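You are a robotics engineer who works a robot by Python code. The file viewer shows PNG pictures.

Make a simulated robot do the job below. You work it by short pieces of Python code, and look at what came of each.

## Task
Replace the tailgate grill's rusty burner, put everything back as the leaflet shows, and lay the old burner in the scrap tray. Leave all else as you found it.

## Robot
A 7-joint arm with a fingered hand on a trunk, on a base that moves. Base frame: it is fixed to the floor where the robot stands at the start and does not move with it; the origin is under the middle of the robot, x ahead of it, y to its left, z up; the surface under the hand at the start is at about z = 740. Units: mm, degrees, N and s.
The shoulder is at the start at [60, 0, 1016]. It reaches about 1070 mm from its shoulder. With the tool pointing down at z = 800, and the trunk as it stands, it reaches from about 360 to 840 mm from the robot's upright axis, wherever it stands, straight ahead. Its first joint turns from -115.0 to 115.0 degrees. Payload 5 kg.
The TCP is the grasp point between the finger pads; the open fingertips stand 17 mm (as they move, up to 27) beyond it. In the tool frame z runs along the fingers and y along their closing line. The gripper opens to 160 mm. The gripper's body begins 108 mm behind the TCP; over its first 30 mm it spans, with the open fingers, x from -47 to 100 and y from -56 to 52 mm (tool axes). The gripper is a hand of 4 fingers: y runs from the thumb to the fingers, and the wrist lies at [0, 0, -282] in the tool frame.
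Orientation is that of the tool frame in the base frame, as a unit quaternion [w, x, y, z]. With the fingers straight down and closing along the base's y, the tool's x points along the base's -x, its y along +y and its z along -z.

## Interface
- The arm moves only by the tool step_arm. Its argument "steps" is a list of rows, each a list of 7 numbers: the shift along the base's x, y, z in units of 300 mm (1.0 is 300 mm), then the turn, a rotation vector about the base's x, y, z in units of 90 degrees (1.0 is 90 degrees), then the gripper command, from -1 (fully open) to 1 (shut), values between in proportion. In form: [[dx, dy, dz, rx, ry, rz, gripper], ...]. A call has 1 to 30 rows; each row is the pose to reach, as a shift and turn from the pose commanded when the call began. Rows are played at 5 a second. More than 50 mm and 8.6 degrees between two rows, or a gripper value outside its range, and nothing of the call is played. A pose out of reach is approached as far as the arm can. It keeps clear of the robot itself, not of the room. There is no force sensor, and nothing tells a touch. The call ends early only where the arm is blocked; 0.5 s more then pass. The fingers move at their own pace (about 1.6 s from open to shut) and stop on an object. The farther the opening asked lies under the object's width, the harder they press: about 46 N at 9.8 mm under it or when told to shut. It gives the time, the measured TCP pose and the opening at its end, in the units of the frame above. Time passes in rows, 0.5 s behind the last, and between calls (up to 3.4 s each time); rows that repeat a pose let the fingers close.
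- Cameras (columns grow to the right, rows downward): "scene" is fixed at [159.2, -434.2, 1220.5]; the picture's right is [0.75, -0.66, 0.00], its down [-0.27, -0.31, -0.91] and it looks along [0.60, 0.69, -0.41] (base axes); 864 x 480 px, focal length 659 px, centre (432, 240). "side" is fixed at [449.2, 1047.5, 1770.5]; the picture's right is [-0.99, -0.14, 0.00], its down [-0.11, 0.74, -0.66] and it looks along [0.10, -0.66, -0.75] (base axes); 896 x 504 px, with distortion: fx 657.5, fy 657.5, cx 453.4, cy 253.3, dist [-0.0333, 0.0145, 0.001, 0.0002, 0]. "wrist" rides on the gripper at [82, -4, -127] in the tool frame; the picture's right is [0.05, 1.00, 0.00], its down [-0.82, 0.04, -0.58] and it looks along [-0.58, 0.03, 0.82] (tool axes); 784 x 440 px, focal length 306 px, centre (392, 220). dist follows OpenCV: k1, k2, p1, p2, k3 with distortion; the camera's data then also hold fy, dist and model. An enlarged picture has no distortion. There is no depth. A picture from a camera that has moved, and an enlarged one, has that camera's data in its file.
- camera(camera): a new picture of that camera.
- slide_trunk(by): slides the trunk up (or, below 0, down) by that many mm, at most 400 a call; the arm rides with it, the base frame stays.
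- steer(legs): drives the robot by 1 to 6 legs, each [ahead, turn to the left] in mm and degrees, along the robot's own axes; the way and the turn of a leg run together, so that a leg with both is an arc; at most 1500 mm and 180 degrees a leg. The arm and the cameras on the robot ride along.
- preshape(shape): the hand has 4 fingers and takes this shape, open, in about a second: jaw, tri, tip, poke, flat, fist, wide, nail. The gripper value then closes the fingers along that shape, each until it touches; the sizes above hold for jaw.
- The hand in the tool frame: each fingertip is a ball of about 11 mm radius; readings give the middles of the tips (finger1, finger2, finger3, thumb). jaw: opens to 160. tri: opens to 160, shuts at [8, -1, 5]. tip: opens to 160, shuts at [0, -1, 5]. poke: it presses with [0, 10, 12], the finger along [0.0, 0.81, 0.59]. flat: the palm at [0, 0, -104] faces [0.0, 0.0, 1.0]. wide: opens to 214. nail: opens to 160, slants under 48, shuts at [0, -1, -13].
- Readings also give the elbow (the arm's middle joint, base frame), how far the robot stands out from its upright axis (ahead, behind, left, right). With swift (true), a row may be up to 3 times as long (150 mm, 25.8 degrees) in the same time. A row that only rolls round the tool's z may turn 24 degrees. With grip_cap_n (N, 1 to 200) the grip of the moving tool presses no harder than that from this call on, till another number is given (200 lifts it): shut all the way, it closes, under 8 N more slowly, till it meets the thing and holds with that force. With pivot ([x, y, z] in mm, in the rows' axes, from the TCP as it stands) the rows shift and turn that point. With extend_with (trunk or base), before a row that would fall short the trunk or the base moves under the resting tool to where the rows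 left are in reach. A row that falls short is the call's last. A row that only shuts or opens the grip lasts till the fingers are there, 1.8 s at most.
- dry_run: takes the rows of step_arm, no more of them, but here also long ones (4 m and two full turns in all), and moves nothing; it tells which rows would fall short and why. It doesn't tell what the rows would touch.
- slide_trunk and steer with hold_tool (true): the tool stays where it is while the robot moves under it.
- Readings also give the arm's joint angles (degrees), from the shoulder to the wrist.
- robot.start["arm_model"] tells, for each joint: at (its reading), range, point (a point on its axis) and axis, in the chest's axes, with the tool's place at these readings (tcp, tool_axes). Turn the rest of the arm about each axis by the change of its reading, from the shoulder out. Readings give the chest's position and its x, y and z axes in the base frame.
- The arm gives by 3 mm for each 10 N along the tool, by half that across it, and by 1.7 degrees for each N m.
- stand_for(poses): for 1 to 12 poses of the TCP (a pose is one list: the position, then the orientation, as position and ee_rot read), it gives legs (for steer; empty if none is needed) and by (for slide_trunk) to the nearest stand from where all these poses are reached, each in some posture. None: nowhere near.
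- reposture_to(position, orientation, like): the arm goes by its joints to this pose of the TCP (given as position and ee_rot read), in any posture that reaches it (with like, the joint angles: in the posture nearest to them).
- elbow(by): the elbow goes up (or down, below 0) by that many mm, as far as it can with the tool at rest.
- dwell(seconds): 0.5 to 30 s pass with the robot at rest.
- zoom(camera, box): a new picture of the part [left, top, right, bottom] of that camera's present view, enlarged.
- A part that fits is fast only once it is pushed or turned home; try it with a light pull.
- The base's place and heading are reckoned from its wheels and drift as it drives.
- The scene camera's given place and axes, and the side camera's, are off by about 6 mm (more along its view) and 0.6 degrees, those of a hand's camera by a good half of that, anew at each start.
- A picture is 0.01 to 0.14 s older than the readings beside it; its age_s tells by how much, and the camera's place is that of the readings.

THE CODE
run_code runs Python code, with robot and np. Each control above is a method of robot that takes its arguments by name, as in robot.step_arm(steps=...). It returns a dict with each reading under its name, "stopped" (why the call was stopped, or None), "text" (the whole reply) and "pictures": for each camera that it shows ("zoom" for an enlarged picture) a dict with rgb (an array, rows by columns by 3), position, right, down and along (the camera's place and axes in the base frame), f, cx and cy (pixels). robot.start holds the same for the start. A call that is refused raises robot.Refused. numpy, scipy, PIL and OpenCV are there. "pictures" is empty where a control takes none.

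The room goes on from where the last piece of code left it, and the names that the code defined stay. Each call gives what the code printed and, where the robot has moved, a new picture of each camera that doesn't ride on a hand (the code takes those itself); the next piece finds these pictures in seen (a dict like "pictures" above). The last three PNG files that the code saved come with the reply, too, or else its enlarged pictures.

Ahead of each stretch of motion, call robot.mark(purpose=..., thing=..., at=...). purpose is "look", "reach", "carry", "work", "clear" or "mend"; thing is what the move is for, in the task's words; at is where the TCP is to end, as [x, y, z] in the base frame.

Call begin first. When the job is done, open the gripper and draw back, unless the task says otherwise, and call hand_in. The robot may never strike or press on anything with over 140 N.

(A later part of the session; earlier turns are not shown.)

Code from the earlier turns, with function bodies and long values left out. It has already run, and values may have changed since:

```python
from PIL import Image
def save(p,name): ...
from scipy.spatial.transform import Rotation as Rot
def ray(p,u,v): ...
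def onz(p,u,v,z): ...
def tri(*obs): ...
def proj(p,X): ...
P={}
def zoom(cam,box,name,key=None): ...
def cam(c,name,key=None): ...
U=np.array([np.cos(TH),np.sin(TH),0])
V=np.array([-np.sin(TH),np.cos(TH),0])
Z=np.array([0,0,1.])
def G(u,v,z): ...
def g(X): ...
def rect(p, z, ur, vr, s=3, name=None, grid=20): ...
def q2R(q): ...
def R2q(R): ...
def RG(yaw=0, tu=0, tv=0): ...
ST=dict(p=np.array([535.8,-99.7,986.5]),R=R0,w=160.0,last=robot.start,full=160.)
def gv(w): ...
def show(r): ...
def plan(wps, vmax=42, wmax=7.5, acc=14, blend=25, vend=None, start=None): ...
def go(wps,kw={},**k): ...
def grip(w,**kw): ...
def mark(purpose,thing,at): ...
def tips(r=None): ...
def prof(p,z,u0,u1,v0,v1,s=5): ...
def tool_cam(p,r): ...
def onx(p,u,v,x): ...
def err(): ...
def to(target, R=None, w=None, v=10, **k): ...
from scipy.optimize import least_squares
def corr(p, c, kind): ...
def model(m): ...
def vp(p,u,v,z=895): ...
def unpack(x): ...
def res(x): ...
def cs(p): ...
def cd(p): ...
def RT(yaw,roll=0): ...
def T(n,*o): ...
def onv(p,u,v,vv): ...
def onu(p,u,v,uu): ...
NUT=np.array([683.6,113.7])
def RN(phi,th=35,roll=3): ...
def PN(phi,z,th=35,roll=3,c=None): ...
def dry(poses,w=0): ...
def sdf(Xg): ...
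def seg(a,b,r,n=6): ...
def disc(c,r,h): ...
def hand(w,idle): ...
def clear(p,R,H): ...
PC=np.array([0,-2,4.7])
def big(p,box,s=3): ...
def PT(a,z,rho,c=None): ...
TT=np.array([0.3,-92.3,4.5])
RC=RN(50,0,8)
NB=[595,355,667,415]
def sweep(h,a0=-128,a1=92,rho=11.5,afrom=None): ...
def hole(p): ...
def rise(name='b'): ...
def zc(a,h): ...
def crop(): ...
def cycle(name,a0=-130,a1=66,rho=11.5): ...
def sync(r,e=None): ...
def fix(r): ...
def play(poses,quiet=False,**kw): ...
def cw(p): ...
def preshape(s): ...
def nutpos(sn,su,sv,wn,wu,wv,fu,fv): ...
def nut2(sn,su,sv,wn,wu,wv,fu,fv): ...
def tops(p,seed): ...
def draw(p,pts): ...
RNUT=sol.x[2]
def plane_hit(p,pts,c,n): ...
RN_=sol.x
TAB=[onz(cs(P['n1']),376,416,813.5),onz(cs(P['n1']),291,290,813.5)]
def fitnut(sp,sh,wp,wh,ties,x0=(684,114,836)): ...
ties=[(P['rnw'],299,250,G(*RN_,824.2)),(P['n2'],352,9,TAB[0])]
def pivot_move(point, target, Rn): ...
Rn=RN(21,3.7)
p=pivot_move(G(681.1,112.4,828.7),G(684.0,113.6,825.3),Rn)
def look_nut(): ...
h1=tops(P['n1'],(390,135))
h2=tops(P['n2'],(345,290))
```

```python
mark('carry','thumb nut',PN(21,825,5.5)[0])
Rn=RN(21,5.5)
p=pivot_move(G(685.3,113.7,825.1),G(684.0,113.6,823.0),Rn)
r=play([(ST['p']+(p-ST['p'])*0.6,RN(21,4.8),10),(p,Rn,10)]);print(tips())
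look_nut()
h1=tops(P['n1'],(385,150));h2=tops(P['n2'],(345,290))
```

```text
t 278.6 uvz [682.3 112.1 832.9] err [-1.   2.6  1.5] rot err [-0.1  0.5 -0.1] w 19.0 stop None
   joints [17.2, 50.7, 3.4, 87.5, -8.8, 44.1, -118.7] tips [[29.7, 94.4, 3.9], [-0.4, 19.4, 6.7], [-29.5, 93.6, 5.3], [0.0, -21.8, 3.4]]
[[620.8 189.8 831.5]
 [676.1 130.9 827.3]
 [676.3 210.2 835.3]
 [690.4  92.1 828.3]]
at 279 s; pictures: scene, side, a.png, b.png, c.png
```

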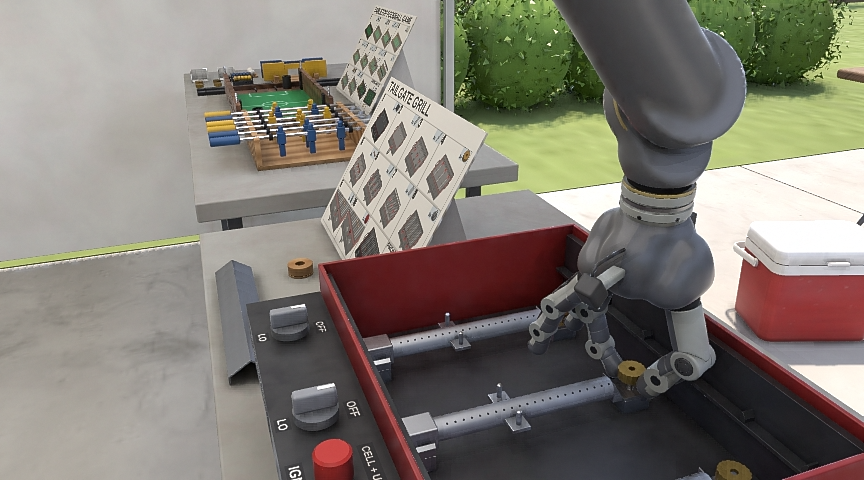

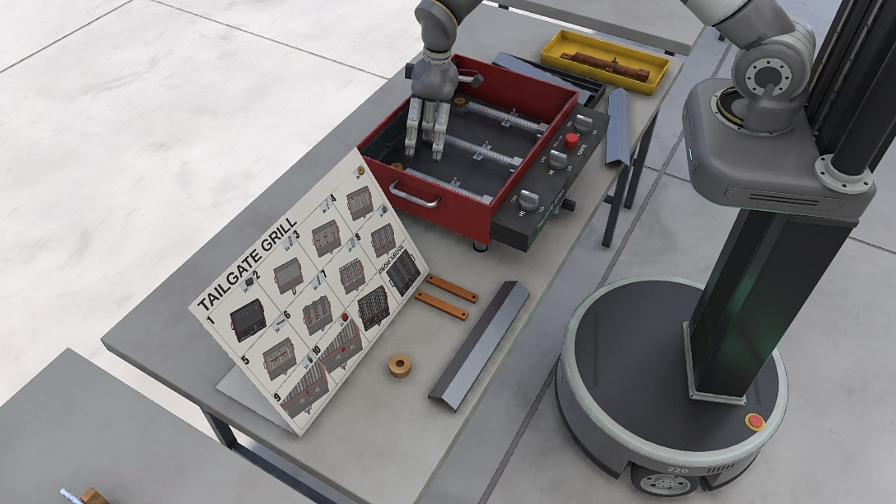

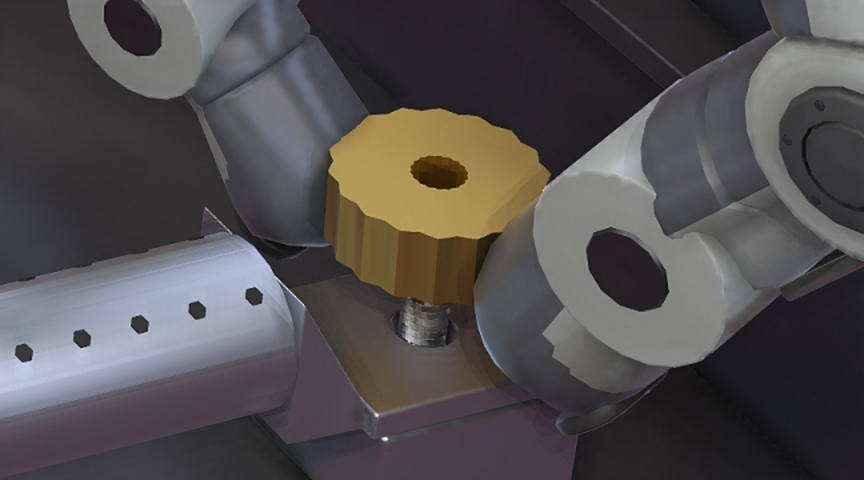

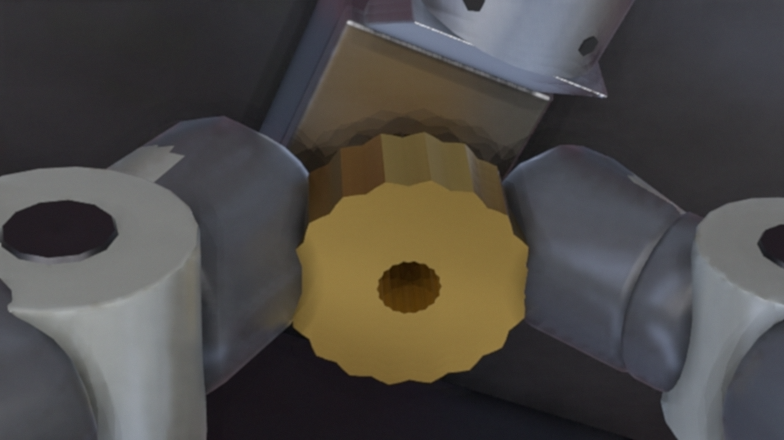

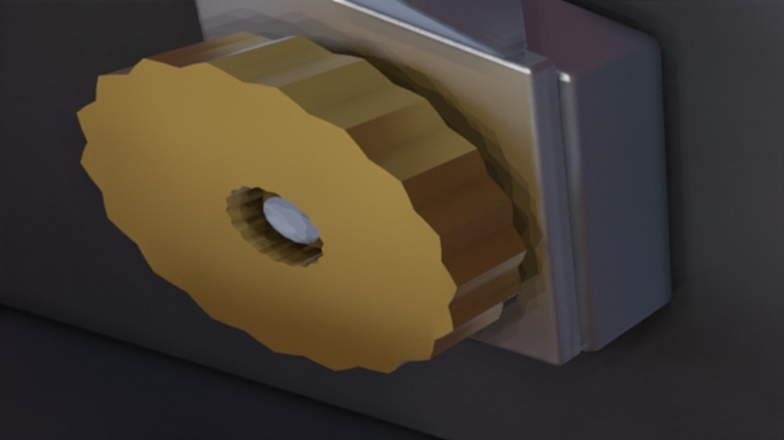

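```python
x=fitnut(P['n1'],h1,P['n2'],h2,[(P['rnw'],274,226,G(*RN_,824.2))])
Image.fromarray(np.hstack([draw(P['n1'],h1)[60:340,290:590],draw(P['n2'],h2)[120:400,260:560]])).resize((900,420)).save('a.png')
print([g(onz(cs(P['n1']),439,172,z)) for z in (831,832,833,834,835)])
print('height', onv(cs(P['nut0']),456,297,101.5),onv(cs(P['nut0']),465,230,101.5))
```

```text
top centre [682.54, 115.48, 836.89] +- [0.46, 0.51, 0.45] tilt u,v deg [-172.9  -97.4] bottom [714.22, 133.34, 826.39] wrist shift [0.5 2.7 4.3] rms 31.63
[array([685.2, 115.8, 831. ]), array([684.2, 114.7, 832. ]), array([683.3, 113.5, 833. ]), array([682.3, 112.3, 834. ]), array([681.3, 111.2, 835. ])]
height [679.9 101.5 813.8] [679.8 101.5 823.8]
at 279 s; pictures: a.png
```

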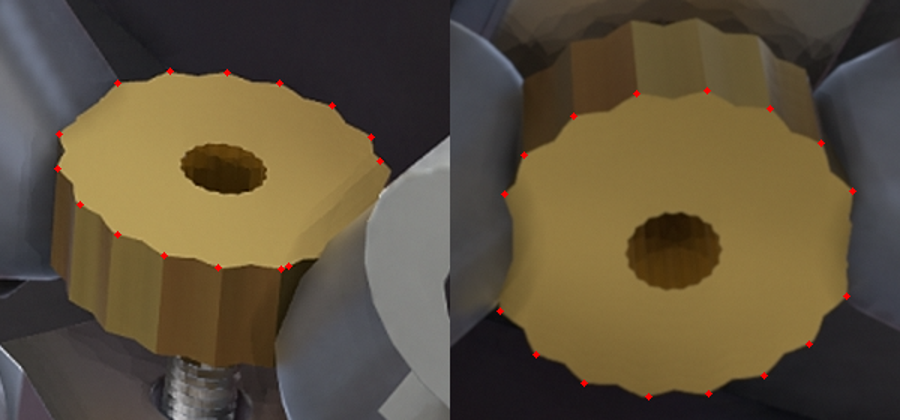

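```python
x=fitnut(P['n1'],h1,P['n2'],h2,[(P['rnw'],274,226,G(*RN_,824.2))],x0=(683.3,113.5,833))
x=fitnut(P['n1'],h1,P['n2'],h2,[(P['rnw'],274,226,G(*RN_,824.2)),(P['n2'],349,21,TAB[0])],x0=(683.3,113.5,833))
```

```text
top centre [682.71, 112.88, 833.58] +- [0.27, 0.33, 0.28] tilt u,v deg [-3.6 -0.7] bottom [683.38, 113.01, 823.08] wrist shift [-0.1 -0.4  0.3] rms 1.62
top centre [682.44, 112.54, 833.86] +- [0.3, 0.36, 0.31] tilt u,v deg [-3.6 -0.7] bottom [683.1, 112.67, 823.36] wrist shift [-0.3 -0.7  0.5] rms 1.97
at 279 s; pictures: none, as the robot has not moved
```

```python
p0=ST['p'].copy()
r=play([(p0+G(0.6,0.35,-0.4),ST['R'],10),(p0+G(1.2,0.7,-1.0),ST['R'],10)]);print(tips())
look_nut()
h1=tops(P['n1'],(385,165));h2=tops(P['n2'],(345,290))
```

```text
t 279.1 uvz [681.9 110.7 831.9] err [-2.6  0.5  1.5] rot err [-0.1  0.6 -0.1] w 19.0 stop None
   joints [17.3, 51.0, 3.4, 87.2, -8.9, 44.2, -118.7] tips [[29.7, 94.4, 3.9], [-0.4, 19.4, 6.7], [-29.5, 93.6, 5.3], [0.0, -21.8, 3.4]]
[[620.4 188.3 830.6]
 [675.7 129.4 826.3]
 [675.9 208.8 834.2]
 [690.   90.7 827.3]]
at 279 s; pictures: scene, side, a.png, b.png, c.png
```

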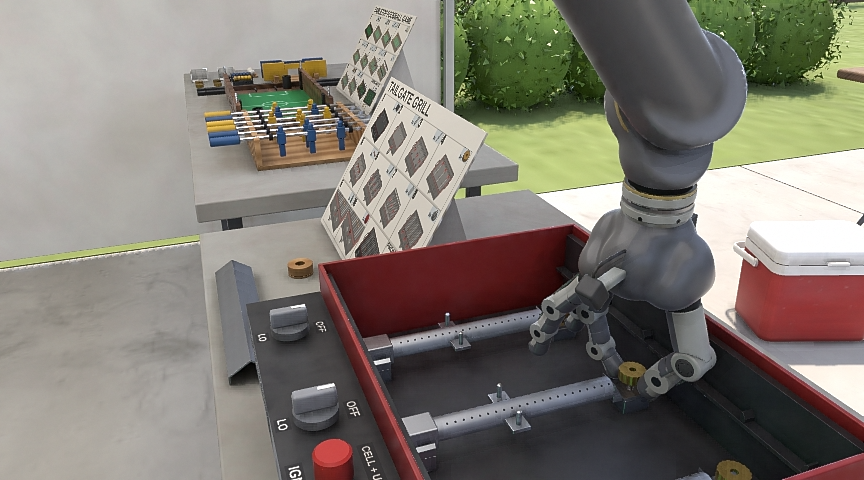

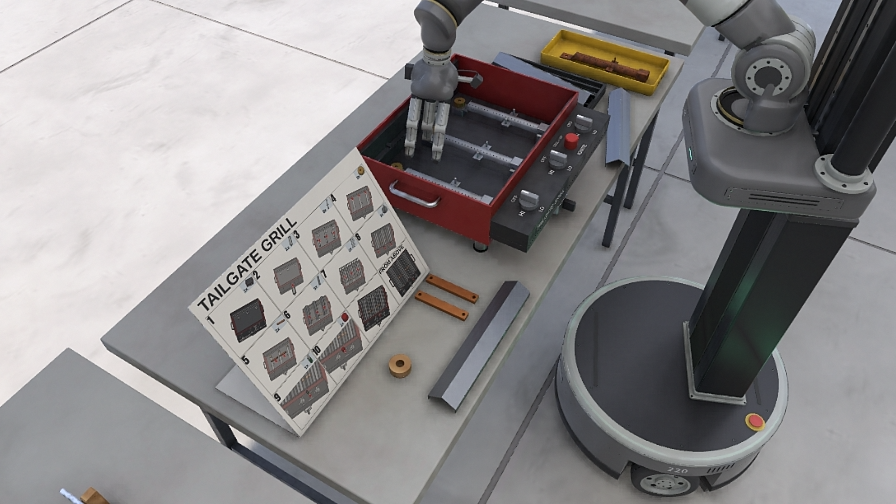

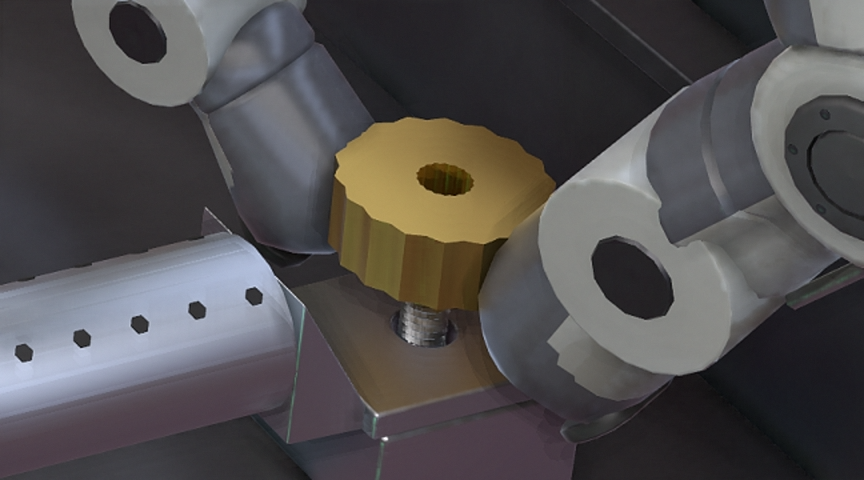

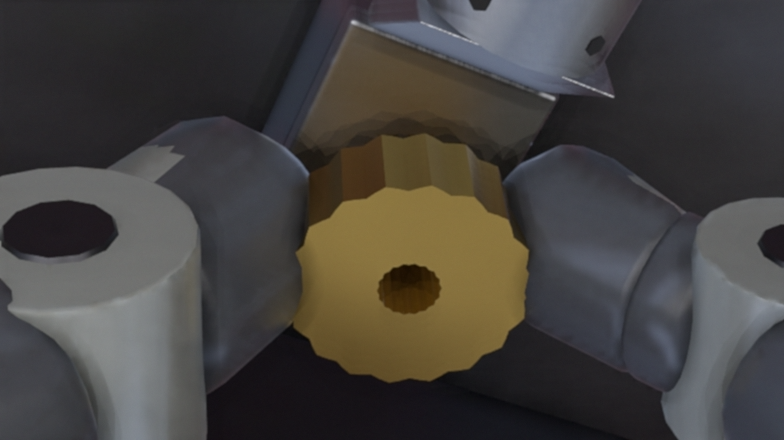

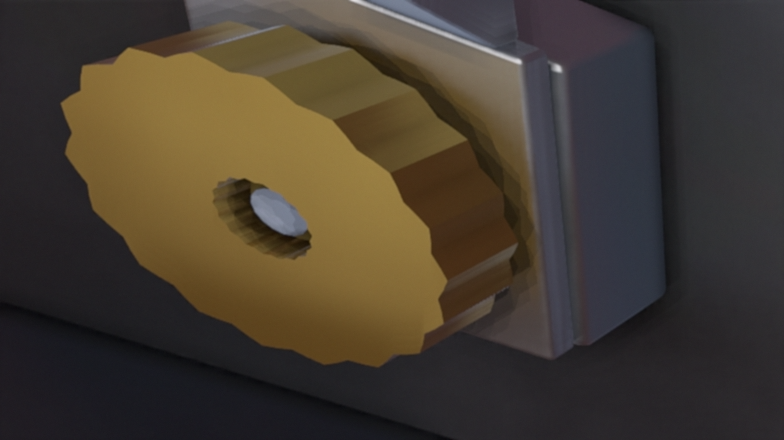

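```python
import inspect
print(g(ST['p']), ST['w'])
try:
    print(fitnut(P['n1'],h1,P['n2'],h2,[(P['rnw'],262,218,G(*RN_,824.2))],x0=(684,113.5,832.5)))
except Exception as e:
    print('ERR',e)
```

```text
[684.5 110.2 830.4] 10
top centre [683.81, 113.03, 832.17] +- [0.29, 0.35, 0.3] tilt u,v deg [-1.4  0. ] bottom [684.06, 113.02, 821.67] wrist shift [0.4 0.5 0.4] rms 3.09
[683.8 113.  832.2  -0.    0.    0.4   0.5   0.4]
at 279 s; pictures: none, as the robot has not moved
```

```python
mark('work','thumb nut',G(683,111,828))
p=ST['p'].copy()
play([(p+G(0,0.3,-1),ST['R'],10),(p+G(0,0.3,-2.2),ST['R'],10)])
look_nut();print(rise('d'))
```

```text
t 279.8 uvz [681.4 110.6 830.4] err [-3.1  0.1  2.2] rot err [-0.1  0.6 -0.1] w 19.0 stop None
   joints [17.3, 51.2, 3.4, 87.1, -8.8, 44.0, -118.6] tips [[29.7, 94.4, 3.9], [-0.4, 19.4, 6.7], [-29.5, 93.6, 5.3], [0.0, -21.8, 3.4]]
score 70 side -1.0 px, rise 5.85 mm
5.85163738762302
at 280 s; pictures: scene, side, b.png, c.png, d.png
```

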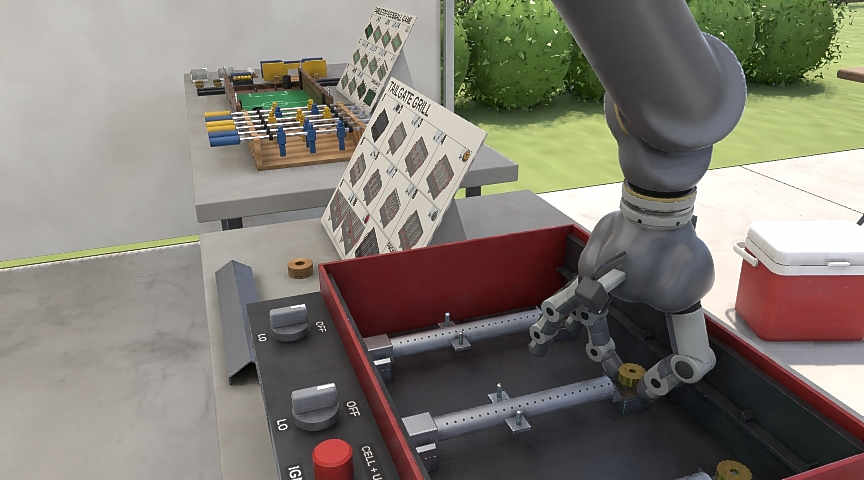

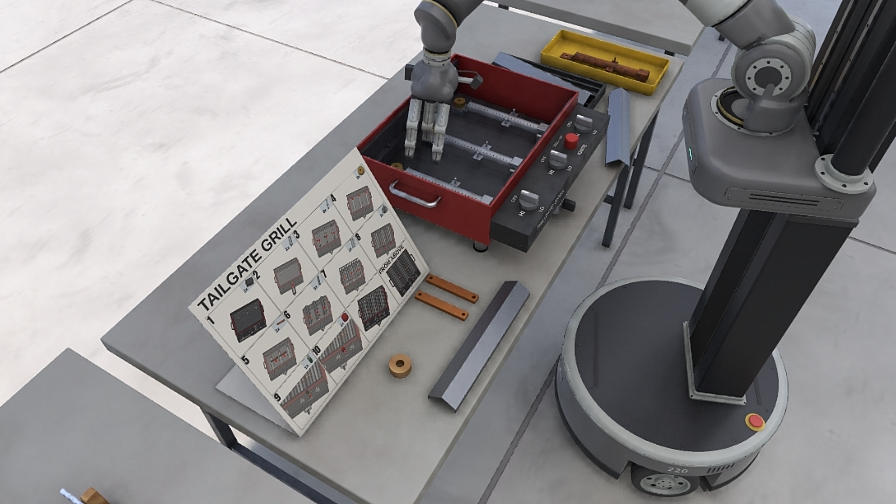

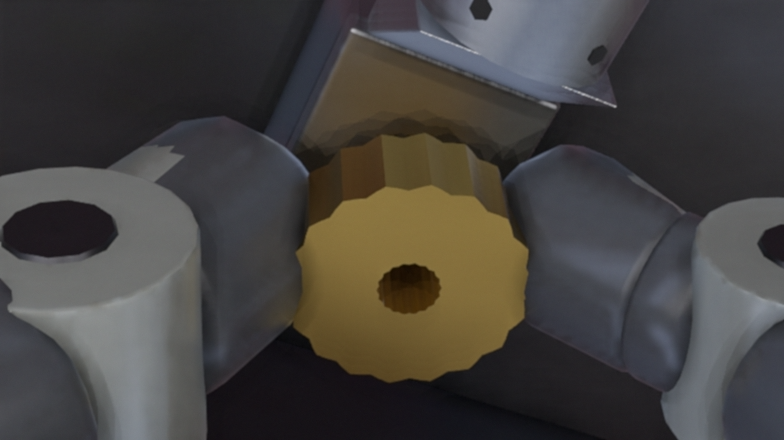

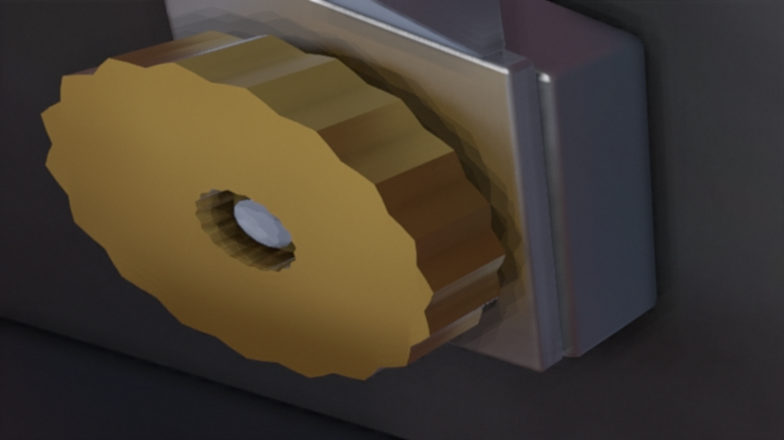

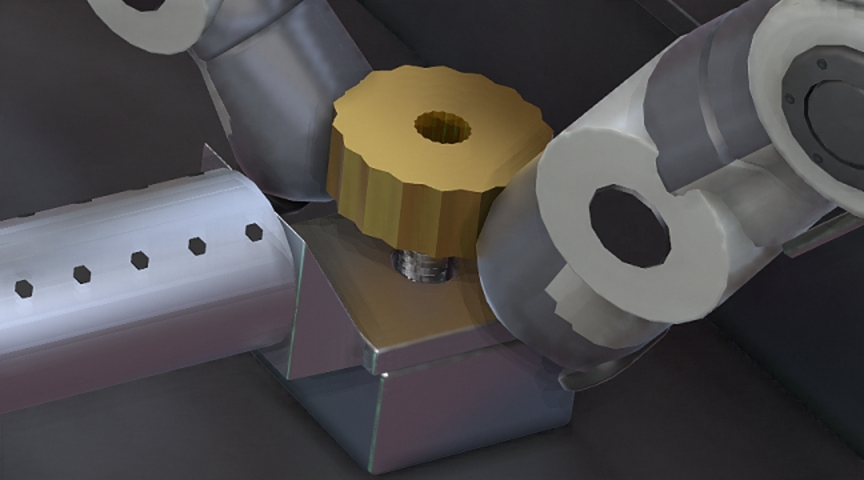

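```python
p=ST['p'].copy()
play([(p+G(0,0,-1.2),ST['R'],10),(p+G(0,0,-2.4),ST['R'],10)])
print(rise('d'));zoom('wrist',[320,150,460,245],'b','n2')
print(PC,NUT,TT,RC.as_quat())
for f in (21,15,10,5,0):
    print(f,clear(*PN(f,827.5,5.5),hand(19,True)) if True else '')
```

```text
t 280.5 uvz [681.7 111.3 828.7] err [-2.9  0.7  2.9] rot err [-0.1  0.6 -0.1] w 18.9 stop None
   joints [17.3, 51.4, 3.5, 87.1, -8.8, 43.9, -118.6] tips [[29.7, 94.4, 3.9], [-0.4, 19.4, 6.7], [-29.5, 93.6, 5.3], [0.0, -21.8, 3.4]]
score 68 side -0.7 px, rise 3.98 mm
3.9761125838976934
[ 0.  -2.   4.7] [683.6 113.7] [  0.3 -92.3   4.5] [-0.2  1.   0.1 -0. ]
21 {'finger': (2.9, 5), 'thumb': (2.8, 5), 'idle1': (26.7, 15), 'idle3': (10.3, 9), 'cam': (98.4, 13)}
15 {'finger': (3.0, 5), 'thumb': (2.9, 5), 'idle1': (20.6, 15), 'idle3': (9.9, 9), 'cam': (96.2, 13)}
10 {'finger': (3.1, 5), 'thumb': (3.1, 5), 'idle1': (16.3, 15), 'idle3': (10.0, 9), 'cam': (95.3, 13)}
5 {'finger': (3.2, 5), 'thumb': (3.1, 5), 'idle1': (12.9, 15), 'idle3': (3.5, 2), 'cam': (94.9, 13)}
0 {'finger': (3.2, 5), 'thumb': (3.2, 5), 'idle1': (10.2, 15), 'idle3': (-5.3, 2), 'cam': (94.8, 13)}
at 281 s; pictures: scene, side, d.png, b.png
```

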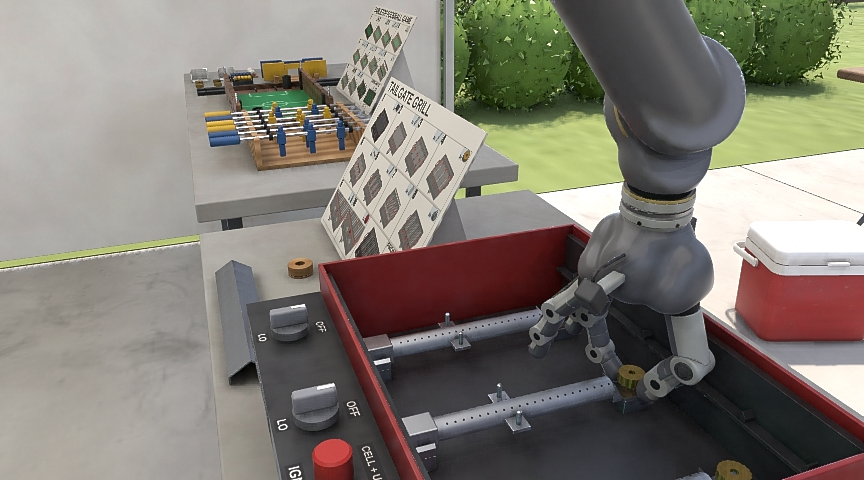

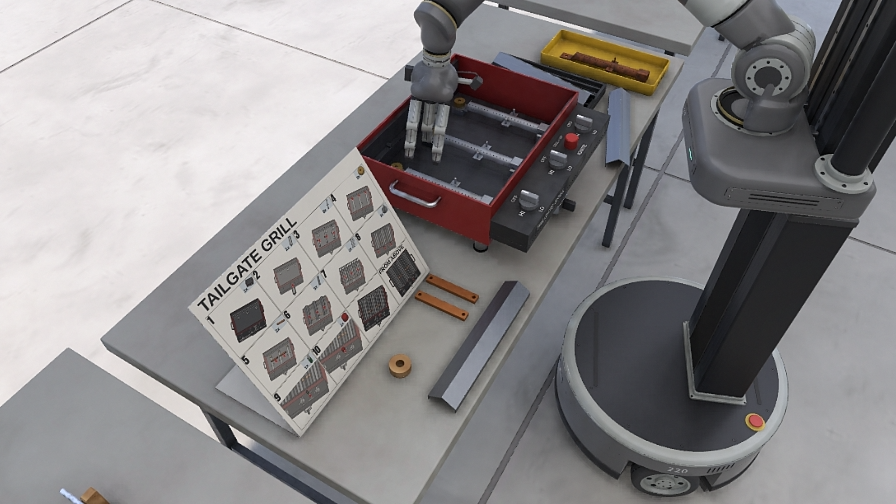

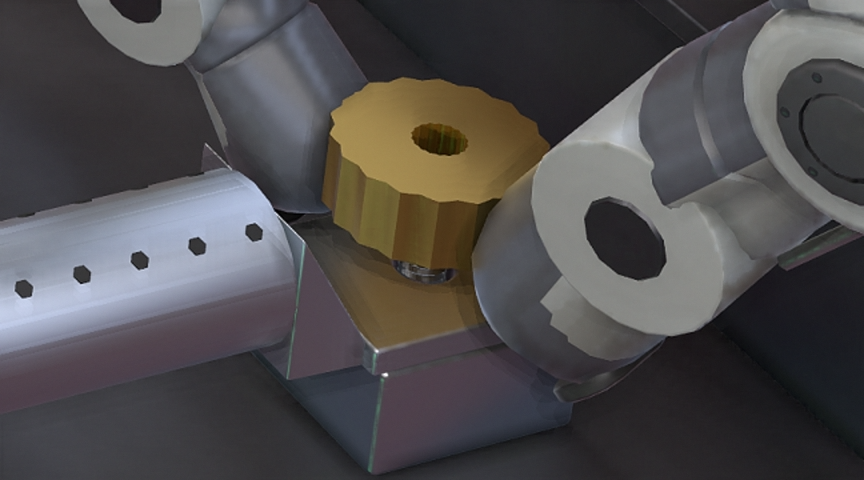

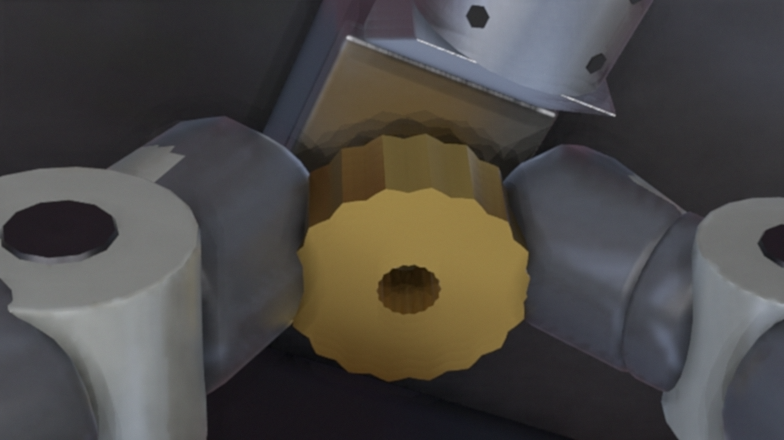

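```python
p=ST['p'].copy();R0=ST['R'];c=p+R0.apply(PC)
pl=[]
for a,dz in ((-3,-0.6),(-8,-0.9),(-13,-1.0)):
    R=Rot.from_rotvec(Z*np.radians(a))*R0
    pl.append((c+Z*dz-R.apply(PC),R,10))
play(pl)
print(rise('d'));zoom('wrist',[320,150,460,245],'b','n2')
```

```text
t 281.4 uvz [681.6 111.4 828.5] err [-3.3  0.7  3.7] rot err [0.1 0.3 0.2] w 18.9 stop None
   joints [14.5, 50.8, 0.1, 88.3, -5.2, 41.7, -106.9] tips [[29.7, 94.4, 3.9], [-0.4, 19.4, 6.7], [-29.5, 93.6, 5.3], [0.0, -21.8, 3.4]]
score 66 side 0.9 px, rise 3.83 mm
3.8260705995996673
at 281 s; pictures: scene, side, d.png, b.png
```

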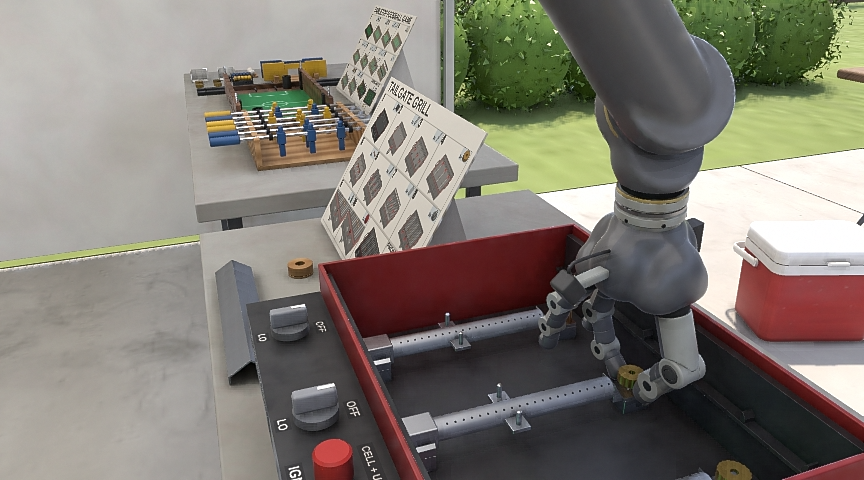

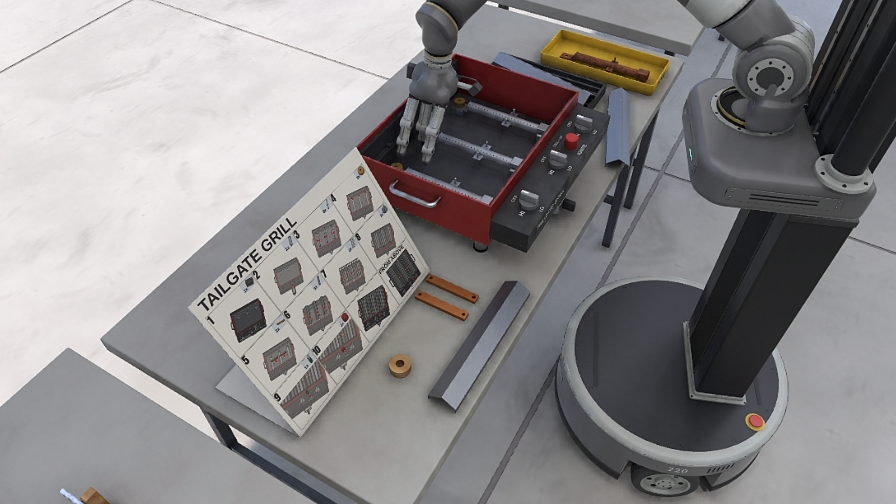

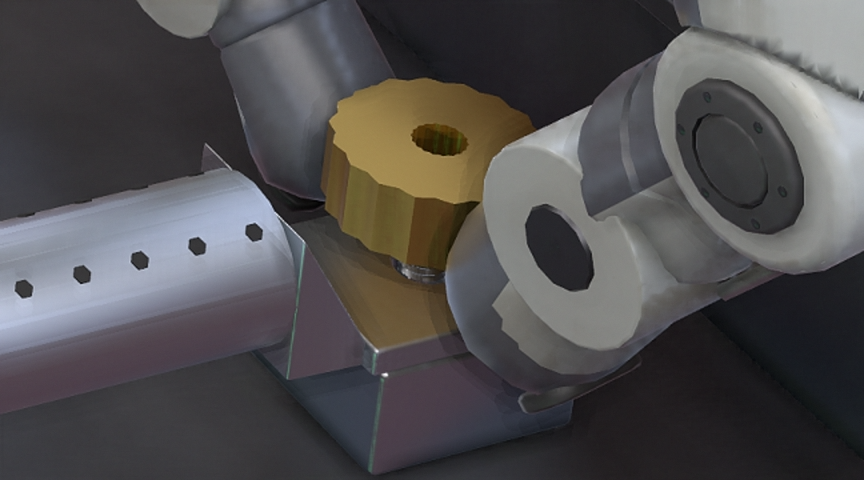

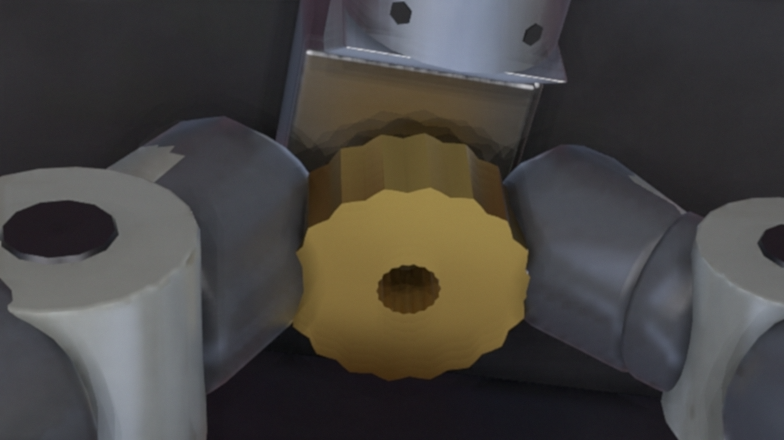

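```python
h=3.8
p=ST['p'].copy();R0=ST['R']
mark('work','thumb nut',PT(-130,zc(-130,h),11.5))
a0=38
pl=[(p+G(-1.5,0,1.5),R0,38)]
pl+=plan([(p+G(-3,0,24),RN(12,5),42,14),(PT(a0,851,12),RC,160,22),(PT(a0,845,25),RC,160,12)],start=pl[0],vmax=22,wmax=7,blend=8)
for q in pl:
    print(g(q[0]).round(0),round(q[2]),{k:v[0] for k,v in clear(q[0],q[1],hand(min(q[2],150),2)).items()})
```

```text
[683. 111. 826.] 38 {'finger': 0.6, 'thumb': 8.4, 'idle1': 16.4, 'idle3': 5.3, 'cam': 89.5}
[683. 111. 834.] 39 {'finger': 8.0, 'thumb': 12.5, 'idle1': 25.4, 'idle3': 0.6, 'cam': 92.6}
[682. 111. 843.] 41 {'finger': 17.3, 'thumb': 18.4, 'idle1': 30.3, 'idle3': 2.1, 'cam': 96.5}
[680. 113. 849.] 46 {'finger': 23.9, 'thumb': 22.7, 'idle1': 31.8, 'idle3': 8.5, 'cam': 100.4}
[673. 122. 852.] 61 {'finger': 31.2, 'thumb': 23.4, 'idle1': 29.7, 'idle3': 22.7, 'cam': 105.3}
[665. 131. 854.] 76 {'finger': 44.8, 'thumb': 22.0, 'idle1': 28.9, 'idle3': 27.4, 'cam': 110.4}
[657. 140. 857.] 92 {'finger': 47.6, 'thumb': 20.9, 'idle1': 29.5, 'idle3': 24.4, 'cam': 115.5}
[650. 149. 860.] 107 {'finger': 37.5, 'thumb': 20.8, 'idle1': 24.1, 'idle3': 24.5, 'cam': 120.5}
[642. 158. 862.] 122 {'finger': 31.2, 'thumb': 22.0, 'idle1': 20.9, 'idle3': 26.3, 'cam': 125.5}
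[635. 167. 865.] 138 {'finger': 27.1, 'thumb': 20.7, 'idle1': 24.1, 'idle3': 29.0, 'cam': 130.5}
[627. 176. 867.] 153 {'finger': 25.7, 'thumb': 17.7, 'idle1': 28.4, 'idle3': 32.3, 'cam': 135.4}
[627. 182. 866.] 160 {'finger': 25.3, 'thumb': 14.6, 'idle1': 28.0, 'idle3': 32.3, 'cam': 136.1}
[634. 188. 862.] 160 {'finger': 21.5, 'thumb': 7.0, 'idle1': 23.4, 'idle3': 30.1, 'cam': 133.2}
at 281 s; pictures: none, as the robot has not moved
```

```python
pl=[(p+G(-2,0,2.5),R0,38)]
pl+=plan([(p+G(-4,0,25),RN(24,5),42,14),(PT(a0,851,12),RC,160,22),(PT(a0,845,24),RC,160,14)],start=pl[0],vmax=22,wmax=7,blend=8,vend=10)
def arc(h,a0,a1,rho=11.5):
    pl=[(PT(a0,835+h,27),RC,160),(PT(a0,zc(a0,h),26.5),RC,160),(PT(a0,zc(a0,h),20),RC,160),(PT(a0,zc(a0,h),rho+2),RC,160)]
    n=int(round(abs(a1-a0)/22))
    return pl+[(PT(a,zc(a,h),rho),RC,160) for a in np.linspace(a0,a1,n+1)[1:]]
pl+=arc(h,a0,-135)
print([min(v[0] for v in clear(q[0],q[1],hand(min(q[2],150),2)).values()) for q in pl])
play(pl)
t=tips()[3];print('thumb at',np.degrees(np.arctan2(t[1]-NUT[1],t[0]-NUT[0])).round(),np.hypot(*(t[:2]-NUT)).round(1),t[2].round(1))
h=rise('d')
```

```text
[1.3, 10.5, 18.5, 19.7, 21.0, 22.1, 20.5, 17.8, 16.9, 7.7, 3.1, -2.0, 0.3, -0.9, -2.1, -3.0, -3.6, -1.1, -2.5, -2.3, -1.2, -0.9]
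t 286.3 uvz [601.9 156.7 849.8] err [-4.2 -7.5  5.9] rot err [-1.5 -0.5 -2.4] w 158.5 stop None
   joints [16.9, 46.9, 10.0, 93.4, -17.1, 52.3, -137.7] tips [[29.5, 124.3, -14.5], [-0.7, 91.1, 6.4], [-30.4, 124.4, -15.5], [-0.1, -88.0, 5.9]]
thumb at -139.0 23.6 833.7
score 9 side -15.3 px, rise 8.33 mm
at 286 s; pictures: scene, side, d.png
```

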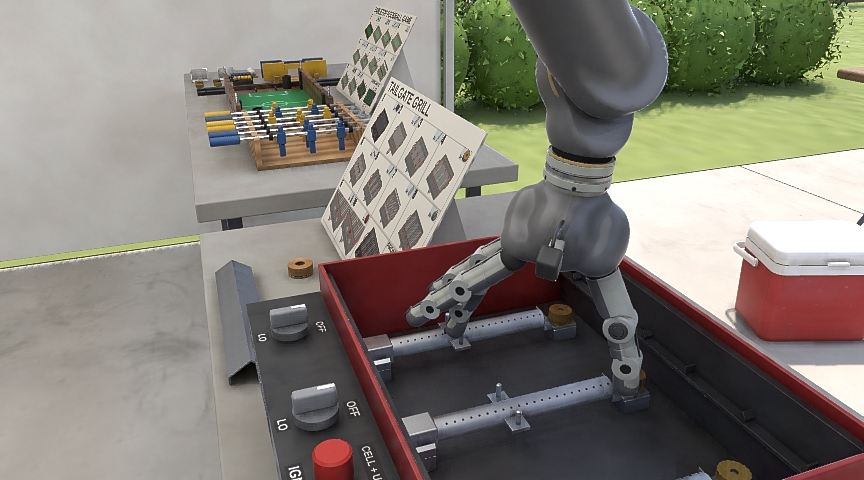

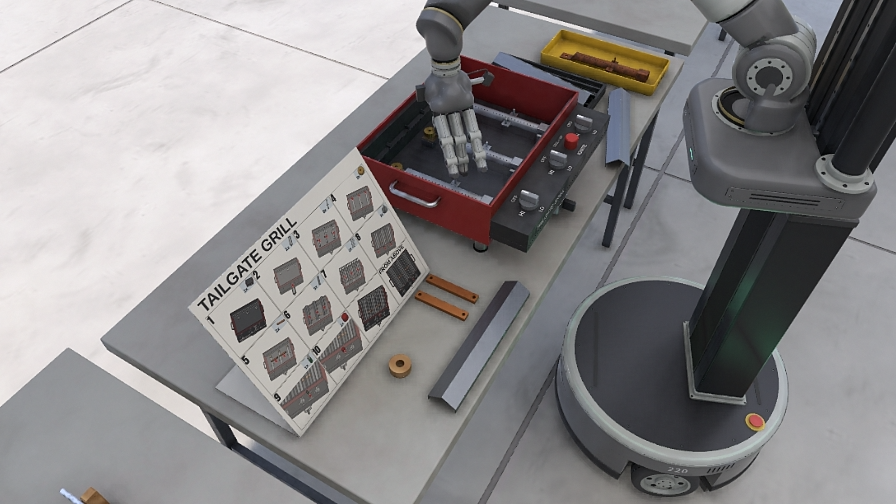

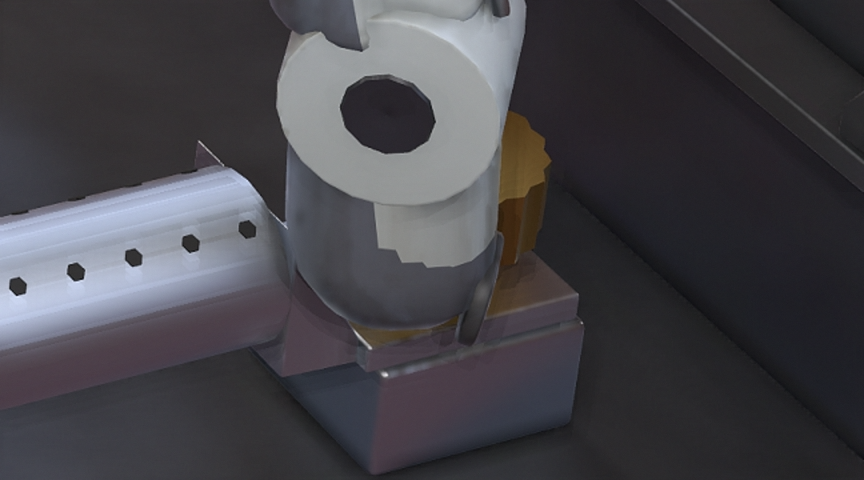

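```python
def hop(h,af,a0=38):
    top=843+h
    return [(PT(af,zc(af,h)+2,23),RC,160),(PT(af,835+h,26),RC,160),(PT(af,top,18),RC,160),(PT(a0,top+1,4),RC,160),(PT(a0,top,23),RC,160),(PT(a0,835+h,27),RC,160),(PT(a0,zc(a0,h),26.5),RC,160)]
def roll_(h,a0=38,a1=-125,rho=11.5):
    n=int(round(abs(a1-a0)/22))
    return [(PT(a0,zc(a0,h),20),RC,160),(PT(a0,zc(a0,h),rho+2),RC,160)]+[(PT(a,zc(a,h),rho),RC,160) for a in np.linspace(a0,a1,n+1)[1:]]
def where():
    t=tips()[3];a=np.degrees(np.arctan2(t[1]-NUT[1],t[0]-NUT[0]));print('thumb at',a.round(),np.hypot(*(t[:2]-NUT)).round(1),t[2].round(1));return a
h=3.5
play(hop(h,-132));where();h=rise('d')
```

```text
t 288.2 uvz [632.1 188.3 843.9] err [-3.1 -0.3  1. ] rot err [-0.3  0.2 -0. ] w 158.5 stop None
   joints [15.4, 51.6, 11.3, 84.7, -19.1, 57.7, -139.8] tips [[29.5, 124.3, -14.5], [-0.7, 91.1, 6.4], [-30.4, 124.4, -15.5], [-0.4, -92.5, 4.0]]
thumb at 41.0 24.5 827.2
score 64 side 0.9 px, rise 3.30 mm
at 288 s; pictures: scene, side, d.png
```

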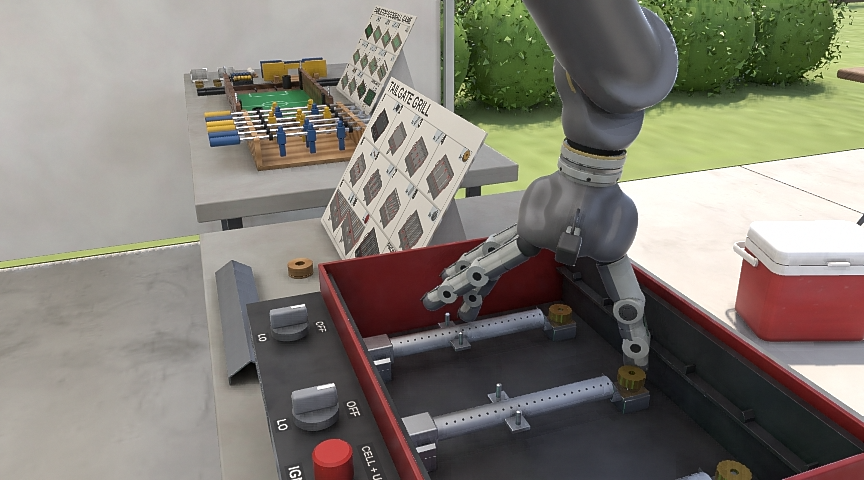

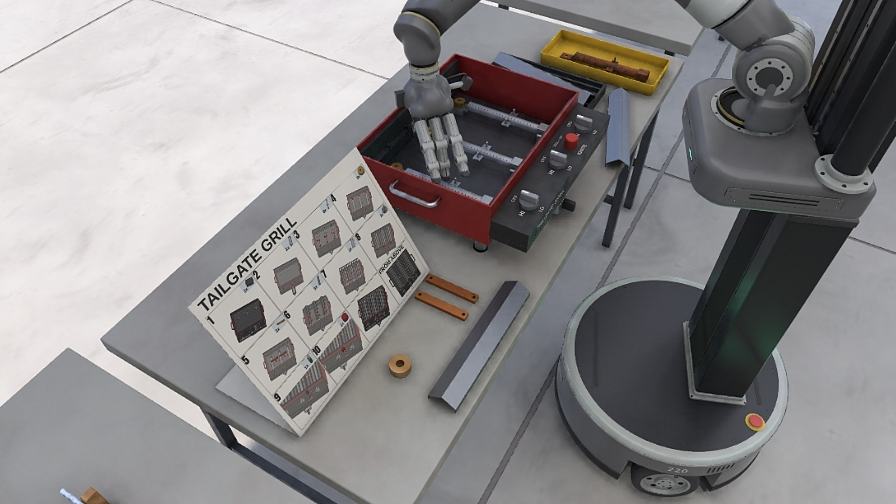

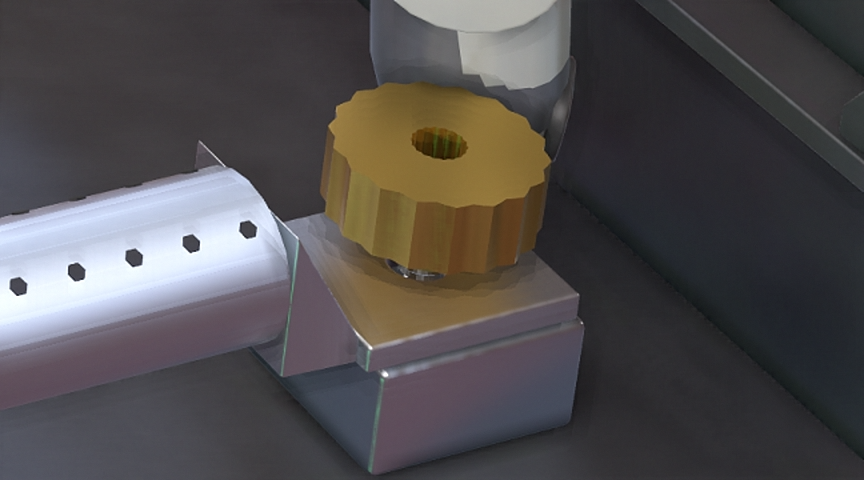

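```python
play(roll_(h,38,-122),quiet=True);af=where()
play(hop(h-0.6,af,45),quiet=True);where();h=rise('d')
```

```text
thumb at -108.0 22.5 832.7
thumb at 51.0 25.0 828.2
score 66 side 0.3 px, rise 2.85 mm
at 292 s; pictures: scene, side, d.png
```

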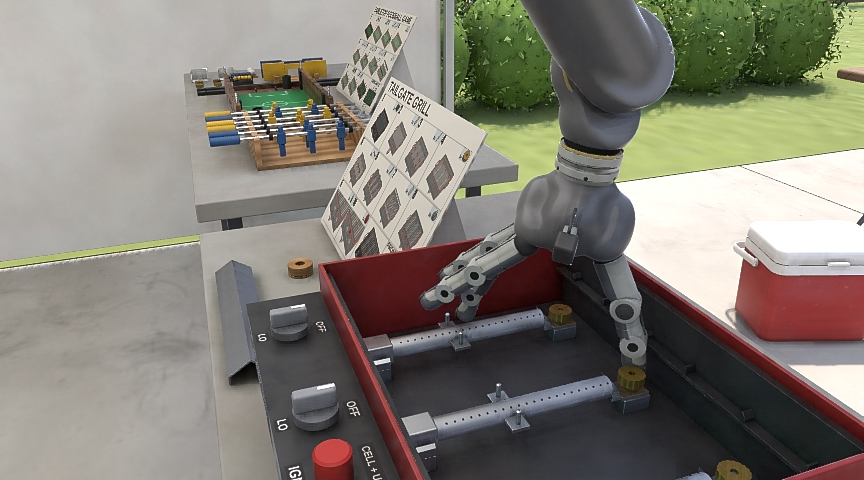

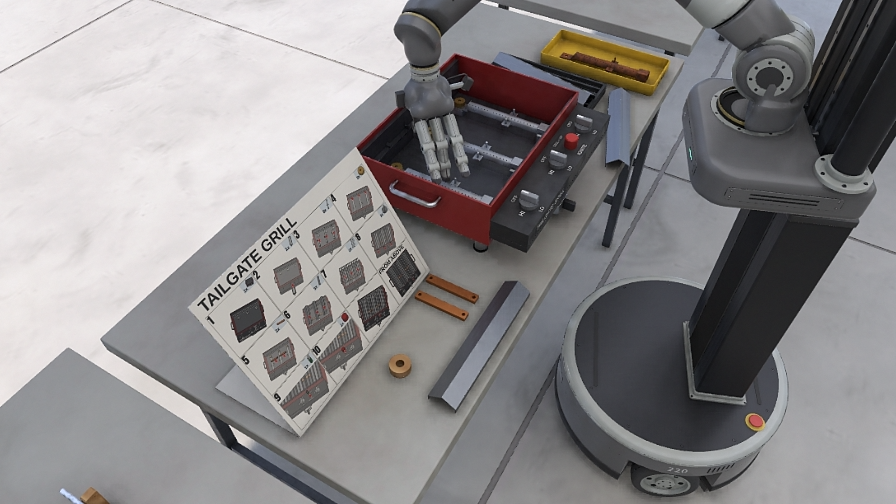

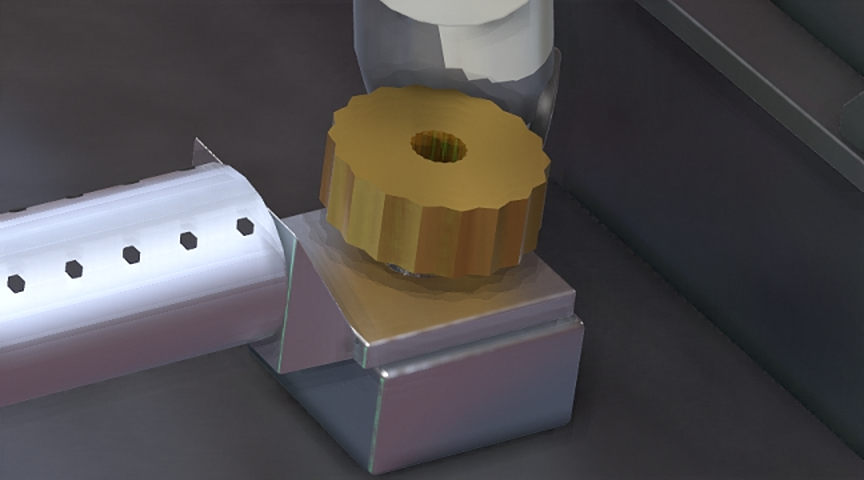

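```python
def zc(a,h): return 823.6+0.25*h-1.6*np.cos(np.radians(a+40))
pl=roll_(h,42,-130)
play(pl[:6],quiet=True);where();print(g(err()).round(1),ST['last']['fingertips'][3]);rise('c')
play(pl[6:],quiet=True);af=where();print(g(err()).round(1),ST['last']['fingertips'][3]);zoom('scene',NB,'b')
play(hop(h-0.6,af,35),quiet=True);where();h=rise('d')
```

```text
thumb at -39.0 22.1 831.1
[ 0.7 -2.1  4.8] [0.3, -100.4, 0.5]
score 69 side 0.0 px, rise 2.63 mm
thumb at -131.0 24.1 828.3
[-2.3 -9.   3.4] [0.9, -87.9, 5.8]
thumb at 42.0 27.8 825.1
score 69 side -0.3 px, rise 2.40 mm
at 297 s; pictures: scene, side, c.png, b.png, d.png
```

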